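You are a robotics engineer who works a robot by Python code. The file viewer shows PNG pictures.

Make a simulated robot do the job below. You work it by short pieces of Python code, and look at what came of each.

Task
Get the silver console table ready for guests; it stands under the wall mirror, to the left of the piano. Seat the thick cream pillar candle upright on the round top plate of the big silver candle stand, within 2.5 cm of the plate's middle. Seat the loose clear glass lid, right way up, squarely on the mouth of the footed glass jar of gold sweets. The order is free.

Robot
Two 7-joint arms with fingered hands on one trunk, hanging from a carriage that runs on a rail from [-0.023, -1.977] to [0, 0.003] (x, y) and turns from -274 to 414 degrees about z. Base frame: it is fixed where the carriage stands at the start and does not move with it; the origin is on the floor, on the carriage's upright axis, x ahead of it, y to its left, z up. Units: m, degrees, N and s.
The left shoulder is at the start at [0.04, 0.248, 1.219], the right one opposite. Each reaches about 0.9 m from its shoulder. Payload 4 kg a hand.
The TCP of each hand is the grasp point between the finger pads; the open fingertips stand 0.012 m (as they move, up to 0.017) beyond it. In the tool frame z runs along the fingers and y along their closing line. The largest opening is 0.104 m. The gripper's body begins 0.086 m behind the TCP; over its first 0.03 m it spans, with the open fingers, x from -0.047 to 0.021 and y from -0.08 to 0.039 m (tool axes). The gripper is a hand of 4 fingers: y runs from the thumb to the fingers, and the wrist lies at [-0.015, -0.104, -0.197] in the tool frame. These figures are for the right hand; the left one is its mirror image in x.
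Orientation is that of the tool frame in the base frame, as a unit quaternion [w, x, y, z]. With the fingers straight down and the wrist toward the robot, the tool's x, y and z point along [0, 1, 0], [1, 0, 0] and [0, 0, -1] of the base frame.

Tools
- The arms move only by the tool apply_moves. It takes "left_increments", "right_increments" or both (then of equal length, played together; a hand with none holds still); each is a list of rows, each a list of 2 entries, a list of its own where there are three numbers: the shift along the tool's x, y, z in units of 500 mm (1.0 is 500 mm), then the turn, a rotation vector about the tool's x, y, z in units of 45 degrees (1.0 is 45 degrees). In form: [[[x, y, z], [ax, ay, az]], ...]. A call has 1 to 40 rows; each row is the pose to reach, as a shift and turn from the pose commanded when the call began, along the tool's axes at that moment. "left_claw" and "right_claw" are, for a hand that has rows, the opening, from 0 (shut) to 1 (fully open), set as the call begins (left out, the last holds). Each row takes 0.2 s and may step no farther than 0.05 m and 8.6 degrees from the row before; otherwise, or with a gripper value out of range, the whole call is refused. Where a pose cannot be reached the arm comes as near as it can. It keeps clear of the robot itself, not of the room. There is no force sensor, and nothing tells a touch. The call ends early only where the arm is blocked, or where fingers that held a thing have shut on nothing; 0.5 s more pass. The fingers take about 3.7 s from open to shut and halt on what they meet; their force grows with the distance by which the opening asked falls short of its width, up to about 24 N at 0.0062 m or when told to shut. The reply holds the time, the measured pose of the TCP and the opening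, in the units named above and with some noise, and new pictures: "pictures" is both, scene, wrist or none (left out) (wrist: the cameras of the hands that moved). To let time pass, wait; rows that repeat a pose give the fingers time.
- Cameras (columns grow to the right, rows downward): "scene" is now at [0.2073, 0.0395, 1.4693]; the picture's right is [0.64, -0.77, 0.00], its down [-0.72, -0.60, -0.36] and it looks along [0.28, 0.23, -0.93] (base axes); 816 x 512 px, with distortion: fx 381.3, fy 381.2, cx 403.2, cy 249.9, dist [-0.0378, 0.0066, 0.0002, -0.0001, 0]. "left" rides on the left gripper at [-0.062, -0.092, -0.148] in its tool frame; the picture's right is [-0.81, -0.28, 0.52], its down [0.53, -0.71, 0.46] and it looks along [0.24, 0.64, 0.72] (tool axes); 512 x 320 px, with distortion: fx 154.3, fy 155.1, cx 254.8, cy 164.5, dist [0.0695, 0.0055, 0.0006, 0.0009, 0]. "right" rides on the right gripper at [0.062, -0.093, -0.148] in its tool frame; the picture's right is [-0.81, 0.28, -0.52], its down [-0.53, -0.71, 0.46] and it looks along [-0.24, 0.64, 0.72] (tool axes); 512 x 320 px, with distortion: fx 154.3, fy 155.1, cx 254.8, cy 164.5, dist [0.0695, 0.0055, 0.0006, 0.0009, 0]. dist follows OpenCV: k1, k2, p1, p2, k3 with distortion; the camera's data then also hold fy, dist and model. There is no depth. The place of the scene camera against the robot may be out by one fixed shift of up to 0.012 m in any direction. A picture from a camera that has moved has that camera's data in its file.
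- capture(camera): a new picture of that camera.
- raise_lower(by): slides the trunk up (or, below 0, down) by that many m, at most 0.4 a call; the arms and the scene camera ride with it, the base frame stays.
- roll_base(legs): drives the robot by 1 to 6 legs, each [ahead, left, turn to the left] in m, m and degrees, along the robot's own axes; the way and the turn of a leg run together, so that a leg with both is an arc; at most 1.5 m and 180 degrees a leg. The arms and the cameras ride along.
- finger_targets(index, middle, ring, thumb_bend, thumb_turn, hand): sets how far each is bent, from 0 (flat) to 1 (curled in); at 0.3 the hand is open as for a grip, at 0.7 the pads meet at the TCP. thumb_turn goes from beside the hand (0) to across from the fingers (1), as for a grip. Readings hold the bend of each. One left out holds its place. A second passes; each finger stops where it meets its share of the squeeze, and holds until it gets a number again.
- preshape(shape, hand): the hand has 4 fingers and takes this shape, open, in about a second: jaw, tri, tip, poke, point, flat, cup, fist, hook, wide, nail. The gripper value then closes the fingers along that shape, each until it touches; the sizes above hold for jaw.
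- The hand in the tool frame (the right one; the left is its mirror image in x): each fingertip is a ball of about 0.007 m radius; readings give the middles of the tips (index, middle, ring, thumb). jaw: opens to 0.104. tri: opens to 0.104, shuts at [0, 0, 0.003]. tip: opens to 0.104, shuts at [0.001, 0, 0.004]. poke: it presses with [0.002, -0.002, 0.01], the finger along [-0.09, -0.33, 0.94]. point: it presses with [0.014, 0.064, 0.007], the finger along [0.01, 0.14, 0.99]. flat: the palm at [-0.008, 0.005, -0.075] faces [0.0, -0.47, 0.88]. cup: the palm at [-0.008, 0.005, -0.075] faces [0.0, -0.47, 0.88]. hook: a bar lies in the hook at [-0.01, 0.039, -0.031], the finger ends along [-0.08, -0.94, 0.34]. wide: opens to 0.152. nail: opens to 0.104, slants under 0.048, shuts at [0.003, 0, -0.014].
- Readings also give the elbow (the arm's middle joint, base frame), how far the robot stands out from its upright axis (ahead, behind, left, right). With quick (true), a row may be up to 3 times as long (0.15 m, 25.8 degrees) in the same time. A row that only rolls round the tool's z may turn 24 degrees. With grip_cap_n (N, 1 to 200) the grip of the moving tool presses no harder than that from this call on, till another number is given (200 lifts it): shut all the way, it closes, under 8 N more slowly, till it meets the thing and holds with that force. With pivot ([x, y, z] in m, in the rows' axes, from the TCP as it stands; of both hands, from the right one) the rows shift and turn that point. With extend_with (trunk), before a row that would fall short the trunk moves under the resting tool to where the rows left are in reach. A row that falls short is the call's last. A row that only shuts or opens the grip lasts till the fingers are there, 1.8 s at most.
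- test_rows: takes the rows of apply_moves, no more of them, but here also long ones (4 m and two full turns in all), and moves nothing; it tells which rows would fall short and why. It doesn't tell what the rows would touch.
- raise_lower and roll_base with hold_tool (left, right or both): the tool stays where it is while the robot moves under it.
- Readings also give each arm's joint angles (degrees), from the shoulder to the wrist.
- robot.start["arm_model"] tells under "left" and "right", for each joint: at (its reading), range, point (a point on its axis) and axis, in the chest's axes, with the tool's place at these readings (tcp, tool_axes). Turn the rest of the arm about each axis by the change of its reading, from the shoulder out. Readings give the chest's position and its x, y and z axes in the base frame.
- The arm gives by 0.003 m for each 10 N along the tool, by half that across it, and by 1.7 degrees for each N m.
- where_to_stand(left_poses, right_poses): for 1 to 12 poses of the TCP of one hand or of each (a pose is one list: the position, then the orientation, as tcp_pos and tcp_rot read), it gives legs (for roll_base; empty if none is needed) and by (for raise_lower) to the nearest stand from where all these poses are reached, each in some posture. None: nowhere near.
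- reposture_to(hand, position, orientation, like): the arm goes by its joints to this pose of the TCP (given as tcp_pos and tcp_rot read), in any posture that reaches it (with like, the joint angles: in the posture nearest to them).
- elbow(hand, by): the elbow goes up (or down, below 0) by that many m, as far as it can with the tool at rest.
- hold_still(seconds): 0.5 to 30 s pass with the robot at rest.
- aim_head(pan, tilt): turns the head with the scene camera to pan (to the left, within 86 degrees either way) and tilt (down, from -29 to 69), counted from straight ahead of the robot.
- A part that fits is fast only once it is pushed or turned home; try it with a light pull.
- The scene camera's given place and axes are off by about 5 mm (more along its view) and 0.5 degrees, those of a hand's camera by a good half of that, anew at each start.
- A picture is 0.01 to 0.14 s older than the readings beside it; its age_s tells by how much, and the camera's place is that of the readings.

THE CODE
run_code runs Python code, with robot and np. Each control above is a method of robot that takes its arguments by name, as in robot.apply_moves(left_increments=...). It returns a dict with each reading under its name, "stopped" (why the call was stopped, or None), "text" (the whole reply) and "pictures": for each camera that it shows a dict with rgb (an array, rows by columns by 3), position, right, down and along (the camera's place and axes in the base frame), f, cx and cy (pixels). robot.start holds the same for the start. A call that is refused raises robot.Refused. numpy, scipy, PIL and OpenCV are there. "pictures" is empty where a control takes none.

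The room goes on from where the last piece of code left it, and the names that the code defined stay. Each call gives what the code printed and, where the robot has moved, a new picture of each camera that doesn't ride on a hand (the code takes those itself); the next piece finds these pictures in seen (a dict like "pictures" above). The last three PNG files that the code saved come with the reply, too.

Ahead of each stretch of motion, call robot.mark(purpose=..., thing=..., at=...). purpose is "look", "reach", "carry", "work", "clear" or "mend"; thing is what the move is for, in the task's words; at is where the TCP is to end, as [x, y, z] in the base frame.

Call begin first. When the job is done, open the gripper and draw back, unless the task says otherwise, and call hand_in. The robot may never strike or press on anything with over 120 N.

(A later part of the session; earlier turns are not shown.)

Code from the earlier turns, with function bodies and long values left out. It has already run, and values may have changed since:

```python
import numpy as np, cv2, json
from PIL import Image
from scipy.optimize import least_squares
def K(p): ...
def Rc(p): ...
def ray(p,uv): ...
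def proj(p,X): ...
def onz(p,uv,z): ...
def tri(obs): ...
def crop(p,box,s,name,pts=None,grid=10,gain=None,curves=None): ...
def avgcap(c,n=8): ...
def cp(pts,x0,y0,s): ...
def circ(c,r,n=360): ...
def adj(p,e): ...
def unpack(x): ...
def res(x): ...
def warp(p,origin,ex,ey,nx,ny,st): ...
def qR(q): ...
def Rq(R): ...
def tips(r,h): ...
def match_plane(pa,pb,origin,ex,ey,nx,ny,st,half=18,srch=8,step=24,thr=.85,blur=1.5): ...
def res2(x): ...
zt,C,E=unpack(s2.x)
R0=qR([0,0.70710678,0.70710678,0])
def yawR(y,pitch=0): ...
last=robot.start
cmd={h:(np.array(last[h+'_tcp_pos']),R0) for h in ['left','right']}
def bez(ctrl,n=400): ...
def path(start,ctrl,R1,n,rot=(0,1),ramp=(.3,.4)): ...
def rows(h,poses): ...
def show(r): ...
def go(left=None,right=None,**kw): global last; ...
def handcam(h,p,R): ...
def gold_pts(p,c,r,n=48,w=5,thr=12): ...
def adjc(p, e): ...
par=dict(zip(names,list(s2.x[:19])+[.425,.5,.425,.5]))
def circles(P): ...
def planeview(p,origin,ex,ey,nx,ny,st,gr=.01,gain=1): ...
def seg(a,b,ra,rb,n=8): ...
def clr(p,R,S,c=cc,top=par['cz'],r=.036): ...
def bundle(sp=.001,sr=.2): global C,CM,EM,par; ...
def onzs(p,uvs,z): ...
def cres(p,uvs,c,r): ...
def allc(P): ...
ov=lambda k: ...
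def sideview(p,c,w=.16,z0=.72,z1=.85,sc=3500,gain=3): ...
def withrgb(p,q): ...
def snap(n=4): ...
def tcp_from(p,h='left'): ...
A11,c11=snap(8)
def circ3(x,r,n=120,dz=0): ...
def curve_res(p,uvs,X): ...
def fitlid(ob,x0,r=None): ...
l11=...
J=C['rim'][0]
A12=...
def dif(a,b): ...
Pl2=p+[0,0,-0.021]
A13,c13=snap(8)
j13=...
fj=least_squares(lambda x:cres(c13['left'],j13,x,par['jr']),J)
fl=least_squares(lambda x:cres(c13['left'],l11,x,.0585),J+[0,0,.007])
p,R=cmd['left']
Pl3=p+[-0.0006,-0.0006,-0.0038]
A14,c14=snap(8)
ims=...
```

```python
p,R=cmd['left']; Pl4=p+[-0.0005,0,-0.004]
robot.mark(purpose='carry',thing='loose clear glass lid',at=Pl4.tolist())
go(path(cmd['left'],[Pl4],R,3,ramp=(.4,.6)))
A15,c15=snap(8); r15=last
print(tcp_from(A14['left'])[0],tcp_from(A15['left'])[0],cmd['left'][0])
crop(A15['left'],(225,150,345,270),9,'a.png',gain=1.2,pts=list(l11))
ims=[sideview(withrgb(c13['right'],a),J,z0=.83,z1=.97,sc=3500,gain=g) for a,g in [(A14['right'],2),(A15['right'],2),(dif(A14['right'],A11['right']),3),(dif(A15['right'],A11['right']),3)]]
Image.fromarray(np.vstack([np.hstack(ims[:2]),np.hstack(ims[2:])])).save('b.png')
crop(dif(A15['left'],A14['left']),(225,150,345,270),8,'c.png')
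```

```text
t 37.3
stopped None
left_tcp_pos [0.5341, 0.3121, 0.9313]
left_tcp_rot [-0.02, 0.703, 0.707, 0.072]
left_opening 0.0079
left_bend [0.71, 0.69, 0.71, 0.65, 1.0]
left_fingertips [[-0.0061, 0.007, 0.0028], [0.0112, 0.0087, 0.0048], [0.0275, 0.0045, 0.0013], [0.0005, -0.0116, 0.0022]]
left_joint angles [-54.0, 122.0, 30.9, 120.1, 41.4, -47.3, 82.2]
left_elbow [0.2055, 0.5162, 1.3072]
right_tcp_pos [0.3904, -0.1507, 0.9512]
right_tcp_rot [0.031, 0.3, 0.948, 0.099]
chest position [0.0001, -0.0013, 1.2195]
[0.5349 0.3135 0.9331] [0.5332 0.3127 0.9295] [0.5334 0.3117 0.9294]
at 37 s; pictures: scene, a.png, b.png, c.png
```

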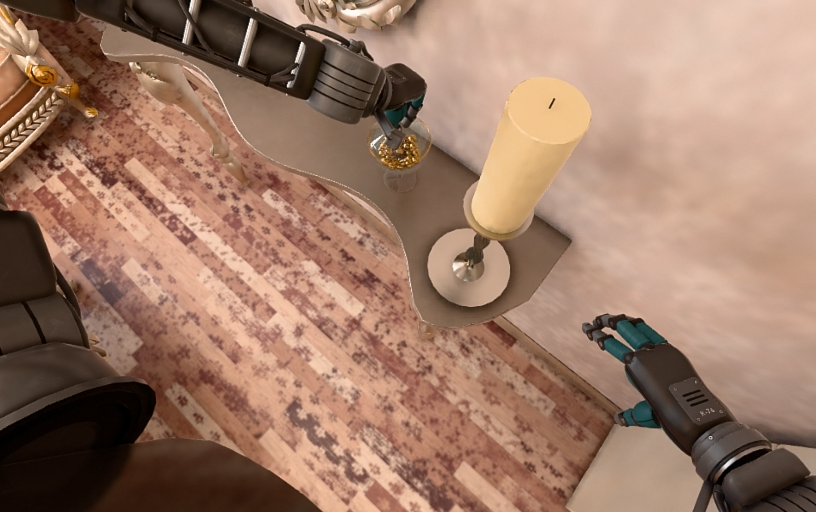

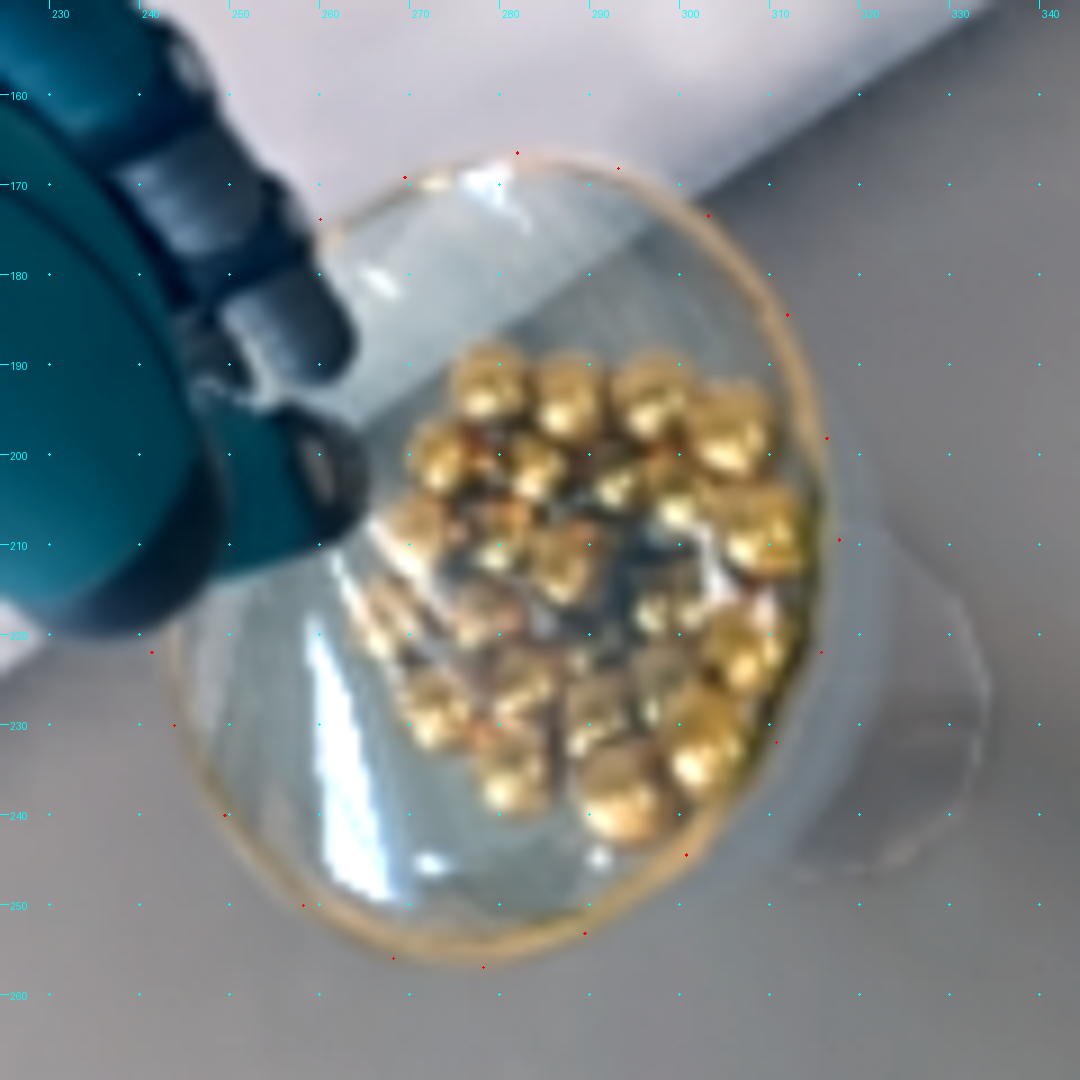

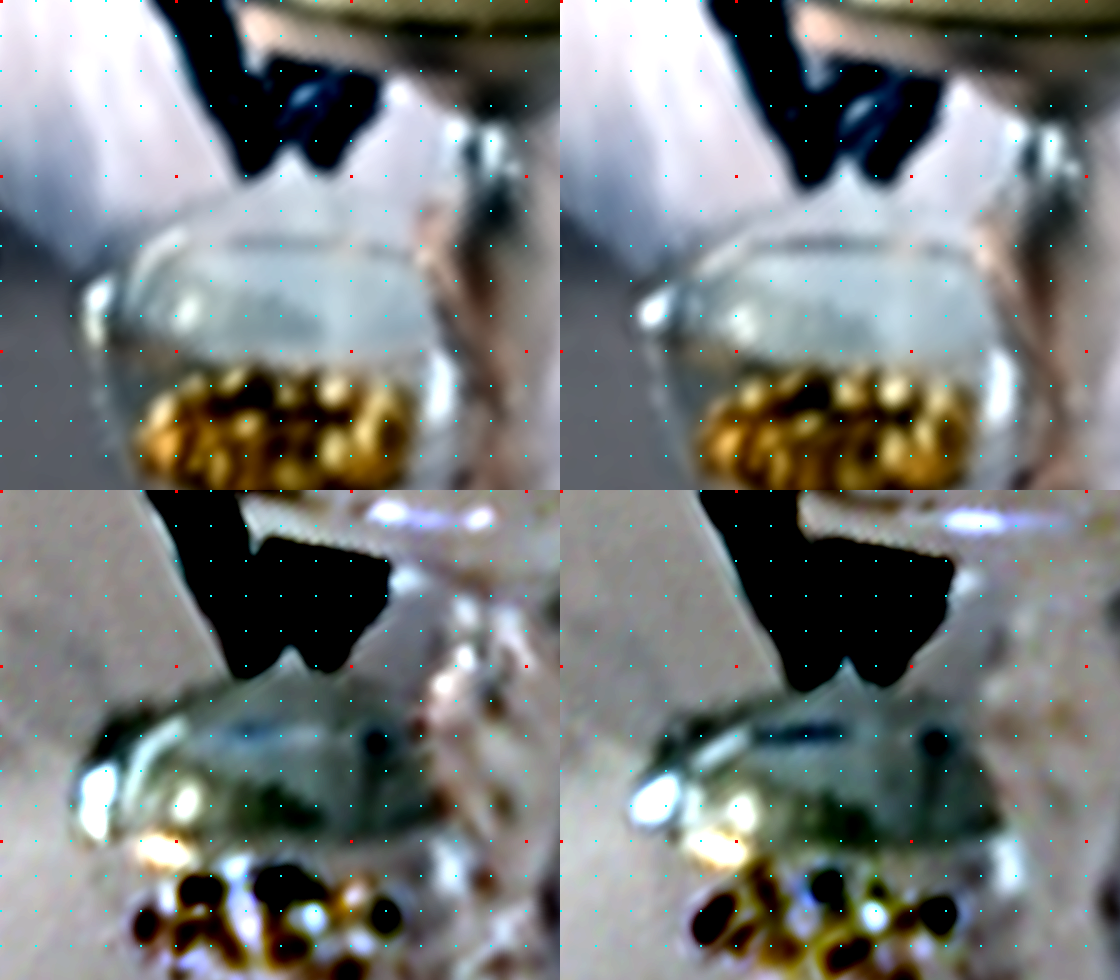

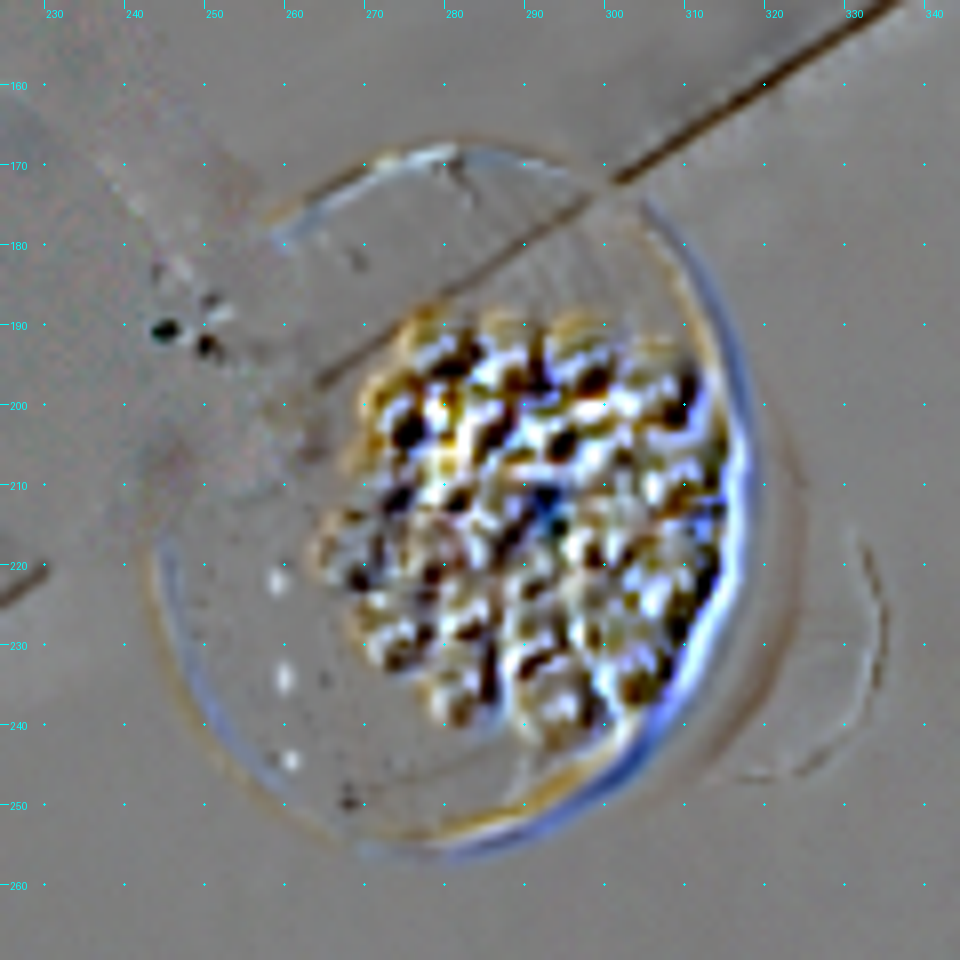

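```python
j15=cp([(330,235),(380,203),(440,180),(540,162),(610,172),(680,205),(745,262),(790,345),(815,440),(823,560),(805,670),(715,820),(650,888),(570,932),(480,950),(400,940),(310,897),(245,830),(203,760),(180,690),(175,635)],225,150,9)
fj=least_squares(lambda x:cres(c15['left'],j15,x,par['jr']),J); print('jar',fj.x,fj.fun.std())
for r_ in (.0594,.0585,.058):
    fl=least_squares(lambda x:cres(c15['left'],l11,x,r_),J+[0,0,.007]); print(r_,'lid - jar',fl.x-fj.x)
def shift(a,b,box):
    g=lambda p:cv2.cvtColor(p['rgb'],cv2.COLOR_RGB2GRAY).astype(np.float32)[box[1]:box[3],box[0]:box[2]]
    W=np.eye(2,3,dtype=np.float32); cv2.findTransformECC(g(a),g(b),W,cv2.MOTION_TRANSLATION,(3,100,1e-6),None,3); return W[:,2]
for a,b in ((A13,A14),(A14,A15)):
    print('glint',shift(a['left'],b['left'],(255,215,268,248)),'finger',shift(a['left'],b['left'],(235,150,262,175)),'hand in scene',shift(a['scene'],b['scene'],(385,55,435,100)),'hand in right',shift(a['right'],b['right'],(228,58,244,76)))
print('jar foot moved',shift(A11['scene'],A15['scene'],(378,170,422,198)))
```

```text
jar [0.5349 0.3159 0.8839] 0.28957385269908115
0.0594 lid - jar [ 0.0011  0.0009 -0.0001]
0.0585 lid - jar [-0.0005 -0.0004  0.0026]
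0.058 lid - jar [-0.0014 -0.0011  0.0041]
glint [0.0427 0.1693] finger [-0.0045  0.0103] hand in scene [0.2047 1.659 ] hand in right [-0.2895  0.6877]
glint [-0.1666  0.0464] finger [-0.0003 -0.0214] hand in scene [-0.1322  2.3499] hand in right [-0.5773  0.7512]
jar foot moved [0.2115 0.2476]
at 37 s; pictures: none, as the robot has not moved
```

```python
p,R=cmd['left']; p=p+[0,0,-0.001]
robot.mark(purpose='clear',thing='loose clear glass lid',at=p.tolist())
go([(p,R)]*6,left_claw=0.45)
A16,c16=snap(8); r16=last
crop(A16['left'],(225,150,345,270),9,'a.png',gain=1.2,pts=list(l11))
ims=[sideview(withrgb(c13['right'],a),J,z0=.83,z1=.97,sc=3500,gain=g) for a,g in [(A15['right'],2),(A16['right'],2),(dif(A15['right'],A11['right']),3),(dif(A16['right'],A11['right']),3)]]
Image.fromarray(np.vstack([np.hstack(ims[:2]),np.hstack(ims[2:])])).save('b.png')
crop(dif(A16['left'],A15['left']),(225,150,345,270),8,'c.png')
```

```text
t 38.6
stopped None
left_tcp_pos [0.5348, 0.3117, 0.9292]
left_tcp_rot [-0.02, 0.703, 0.707, 0.072]
left_opening 0.0464
left_bend [0.53, 0.52, 0.52, 0.53, 1.0]
left_fingertips [[-0.0063, 0.0305, 0.0035], [0.0104, 0.0304, 0.0041], [0.0271, 0.0316, -0.0004], [0.0, -0.0305, 0.0033]]
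left_joint angles [-53.3, 122.9, 29.6, 119.9, 41.1, -46.6, 83.3]
left_elbow [0.2103, 0.5126, 1.3097]
right_tcp_pos [0.3903, -0.1507, 0.9512]
right_tcp_rot [0.031, 0.3, 0.948, 0.099]
chest position [0.0002, -0.0007, 1.2195]
at 39 s; pictures: scene, a.png, b.png, c.png
```

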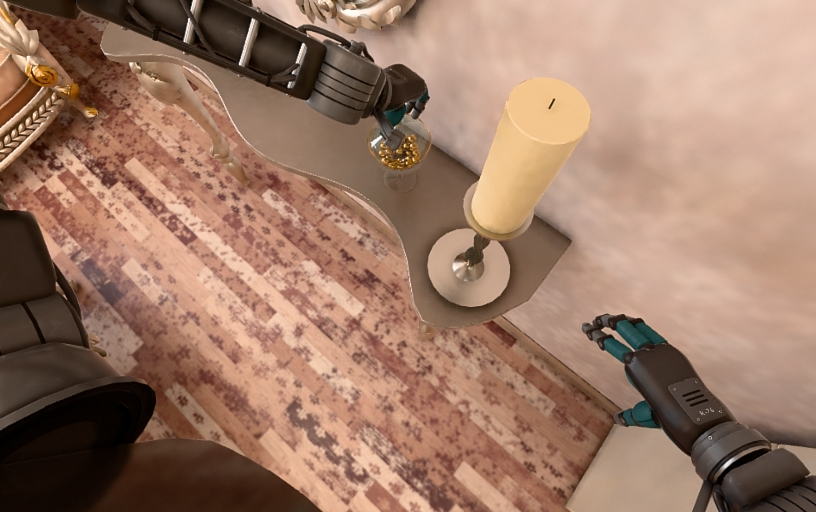

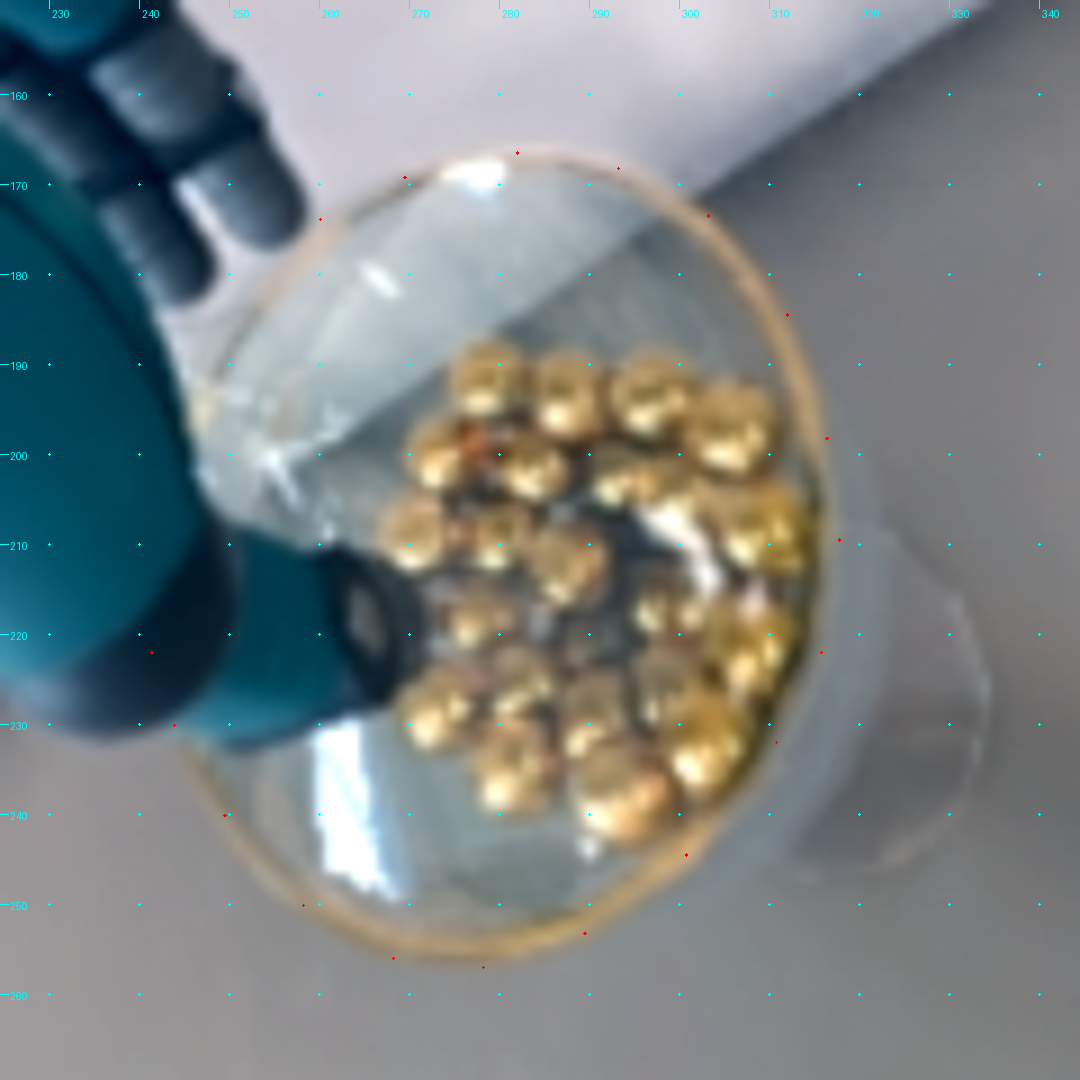

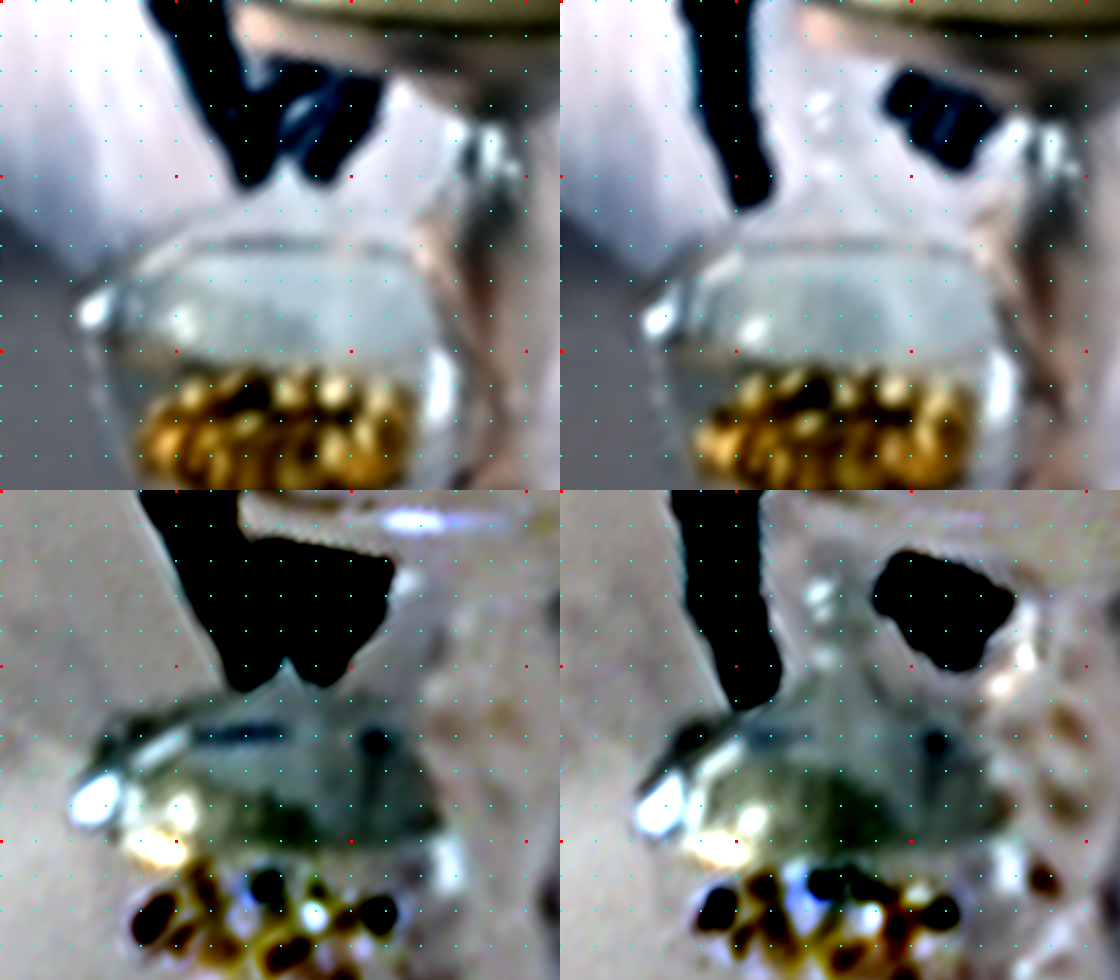

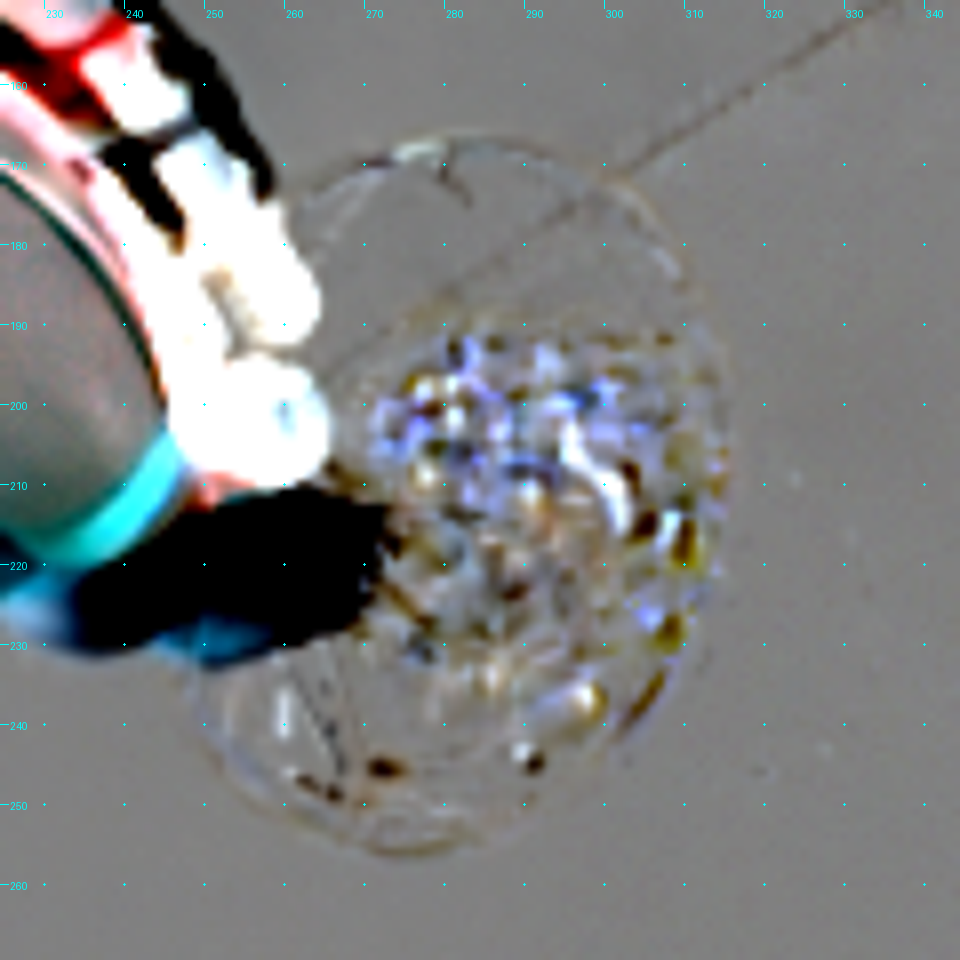

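```python
p,R=cmd['left']; Eend=np.array([0.40,0.46,1.08])
L=path(cmd['left'],[p+[0,0,.06],p+[0,0,.11],p+[-.04,.04,.14],Eend],R0,12,rot=(.25,1),ramp=(.45,.4))
print(np.array([q for q,_ in L]))
t=robot.test_rows(left_increments=rows('left',L))['text']; print(t)
if 'fall short' not in t:
    robot.mark(purpose='clear',thing='loose clear glass lid',at=Eend.tolist())
    go(L,left_claw=1.0)
    A17,c17=snap(8)
    c17['scene']=adjc(A17['scene'],EM['scene'])
    ax=[J+[0,0,h] for h in (.05,.07)]
    crop(A17['scene'],(350,65,610,250),5,'a.png',pts=list(proj(c17['scene'],circ(*C['plate'],30)))+list(proj(c17['scene'],circ(C['plate'][0],.036,30)))+list(proj(c17['scene'],[C['plate'][0]+[0,0,.1835]]+ax)))
    crop(A17['left'],(300,90,420,200),9,'b.png',gain=1.5,pts=proj(c17['left'],ax))
    Image.fromarray(np.hstack([sideview(withrgb(c17['right'],a),J,z0=.73,z1=.98,sc=3500,gain=g) for a,g in [(A17['right'],2),(dif(A17['right'],A11['right']),3)]])).save('c.png')
```

```text
[[0.5334 0.3117 0.9334]
 [0.5333 0.3118 0.9482]
 [0.5323 0.3128 0.9714]
 [0.5278 0.3175 1.0003]
 [0.5154 0.3306 1.0285]
 [0.4961 0.3514 1.0487]
 [0.4743 0.3755 1.0614]
 [0.4518 0.4007 1.0697]
 [0.4311 0.4242 1.0749]
 [0.4144 0.4433 1.078 ]
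 [0.4037 0.4557 1.0795]
 [0.4    0.46   1.08  ]]
every row is in reach
left fingertips at the last pose, as now bent (base frame): [[0.43, 0.454, 1.078], [0.43, 0.471, 1.077], [0.431, 0.487, 1.081], [0.369, 0.46, 1.078]]
t 41.4
stopped None
left_tcp_pos [0.4003, 0.4596, 1.0803]
left_tcp_rot [-0.001, 0.707, 0.707, 0.0]
left_opening 0.0975
left_bend [0.32, 0.3, 0.3, 0.19, 0.99]
left_fingertips [[-0.0062, 0.0581, 0.0029], [0.011, 0.0589, 0.0053], [0.0279, 0.0597, -0.0002], [-0.0009, -0.06, 0.0019]]
left_joint angles [-16.6, 59.3, 44.9, 128.8, 68.4, -91.6, 14.9]
left_elbow [0.0202, 0.5369, 1.0731]
right_tcp_pos [0.3904, -0.1506, 0.9512]
right_tcp_rot [0.031, 0.3, 0.948, 0.099]
chest position [0.0008, -0.0, 1.2181]
at 42 s; pictures: scene, a.png, b.png, c.png
```

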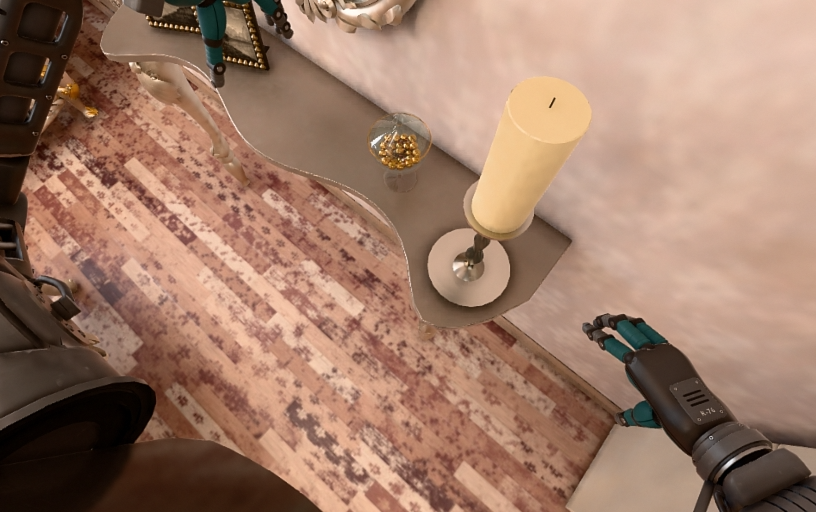

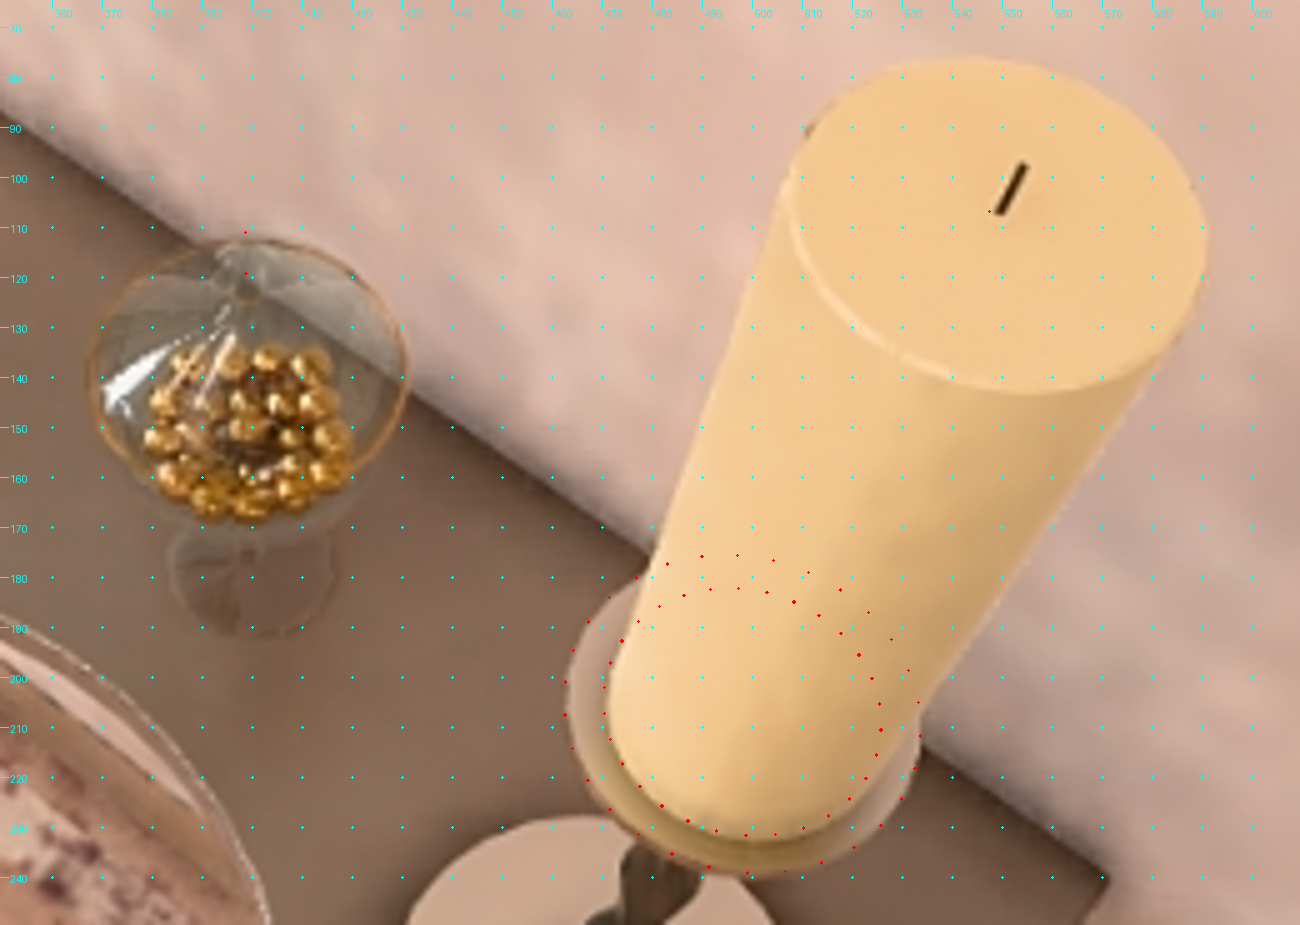

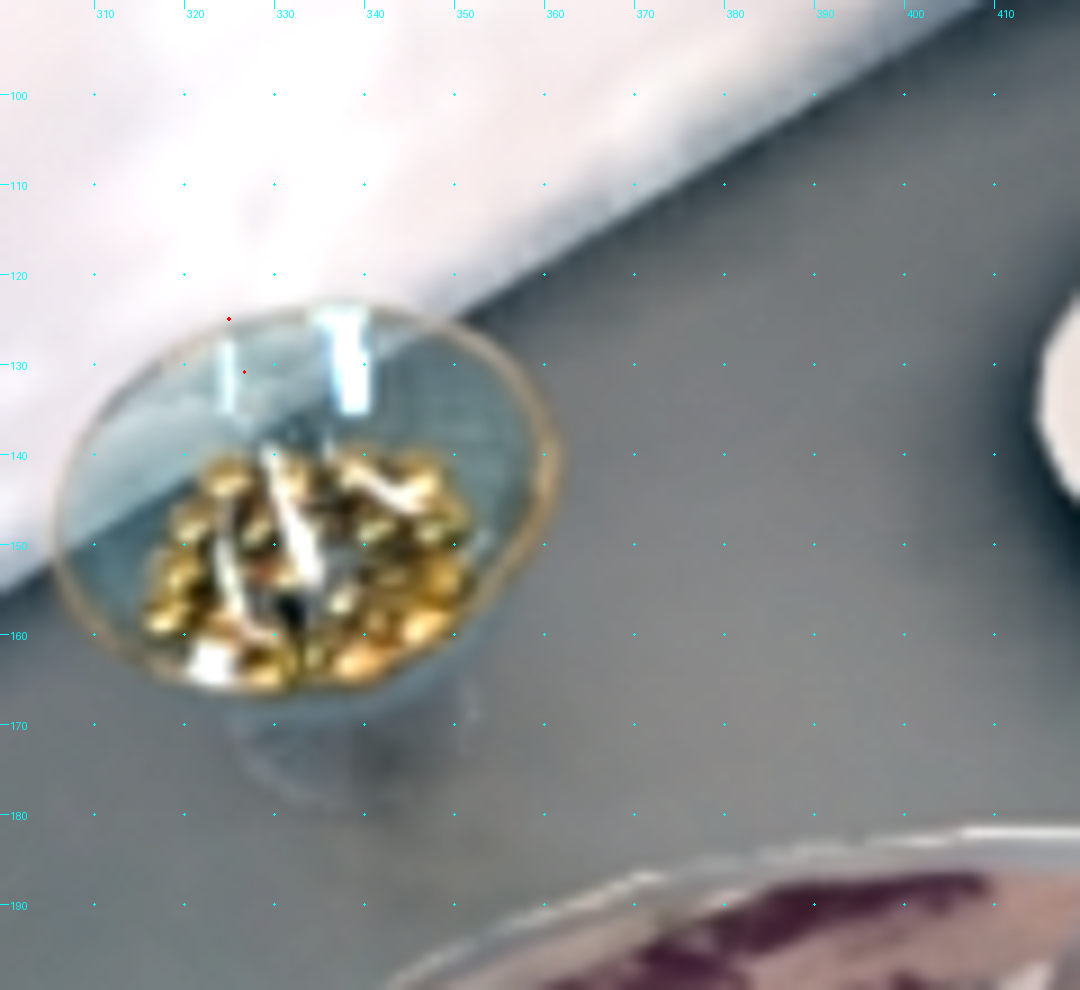

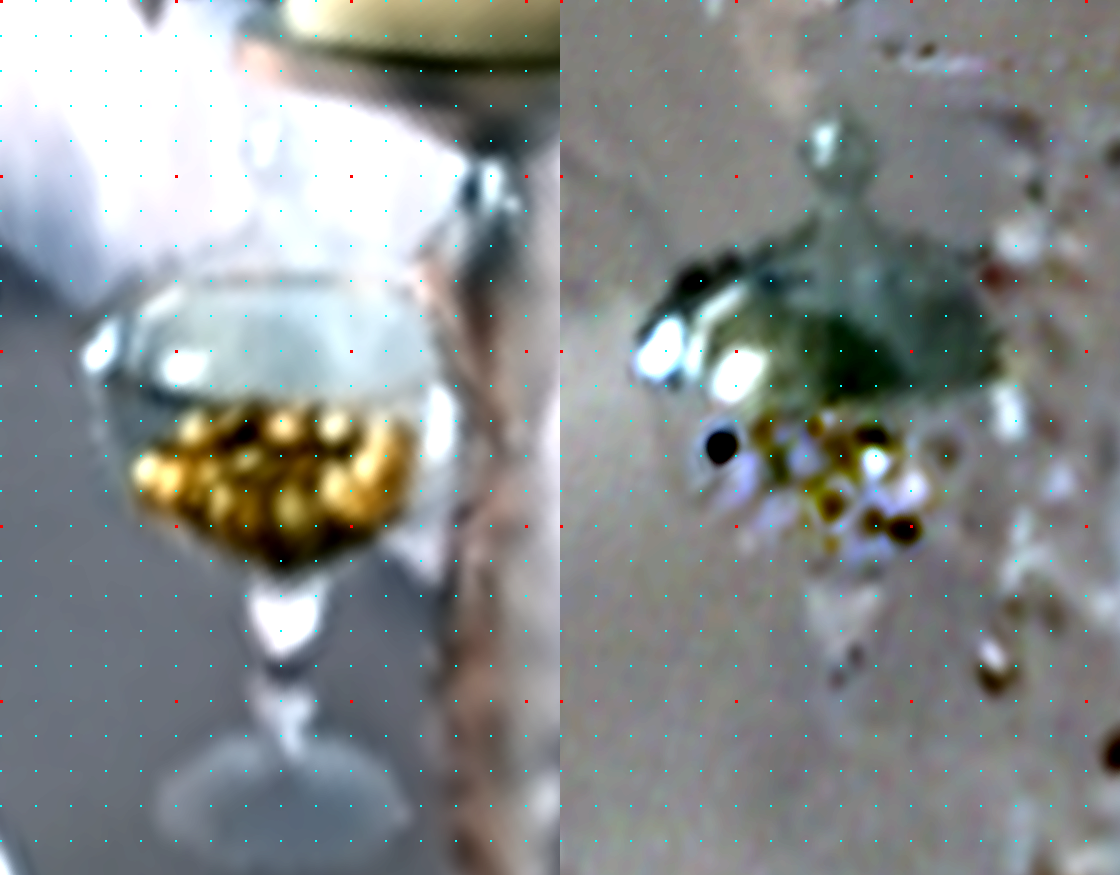

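Request:
hand_in()

```text
Handed in.
```

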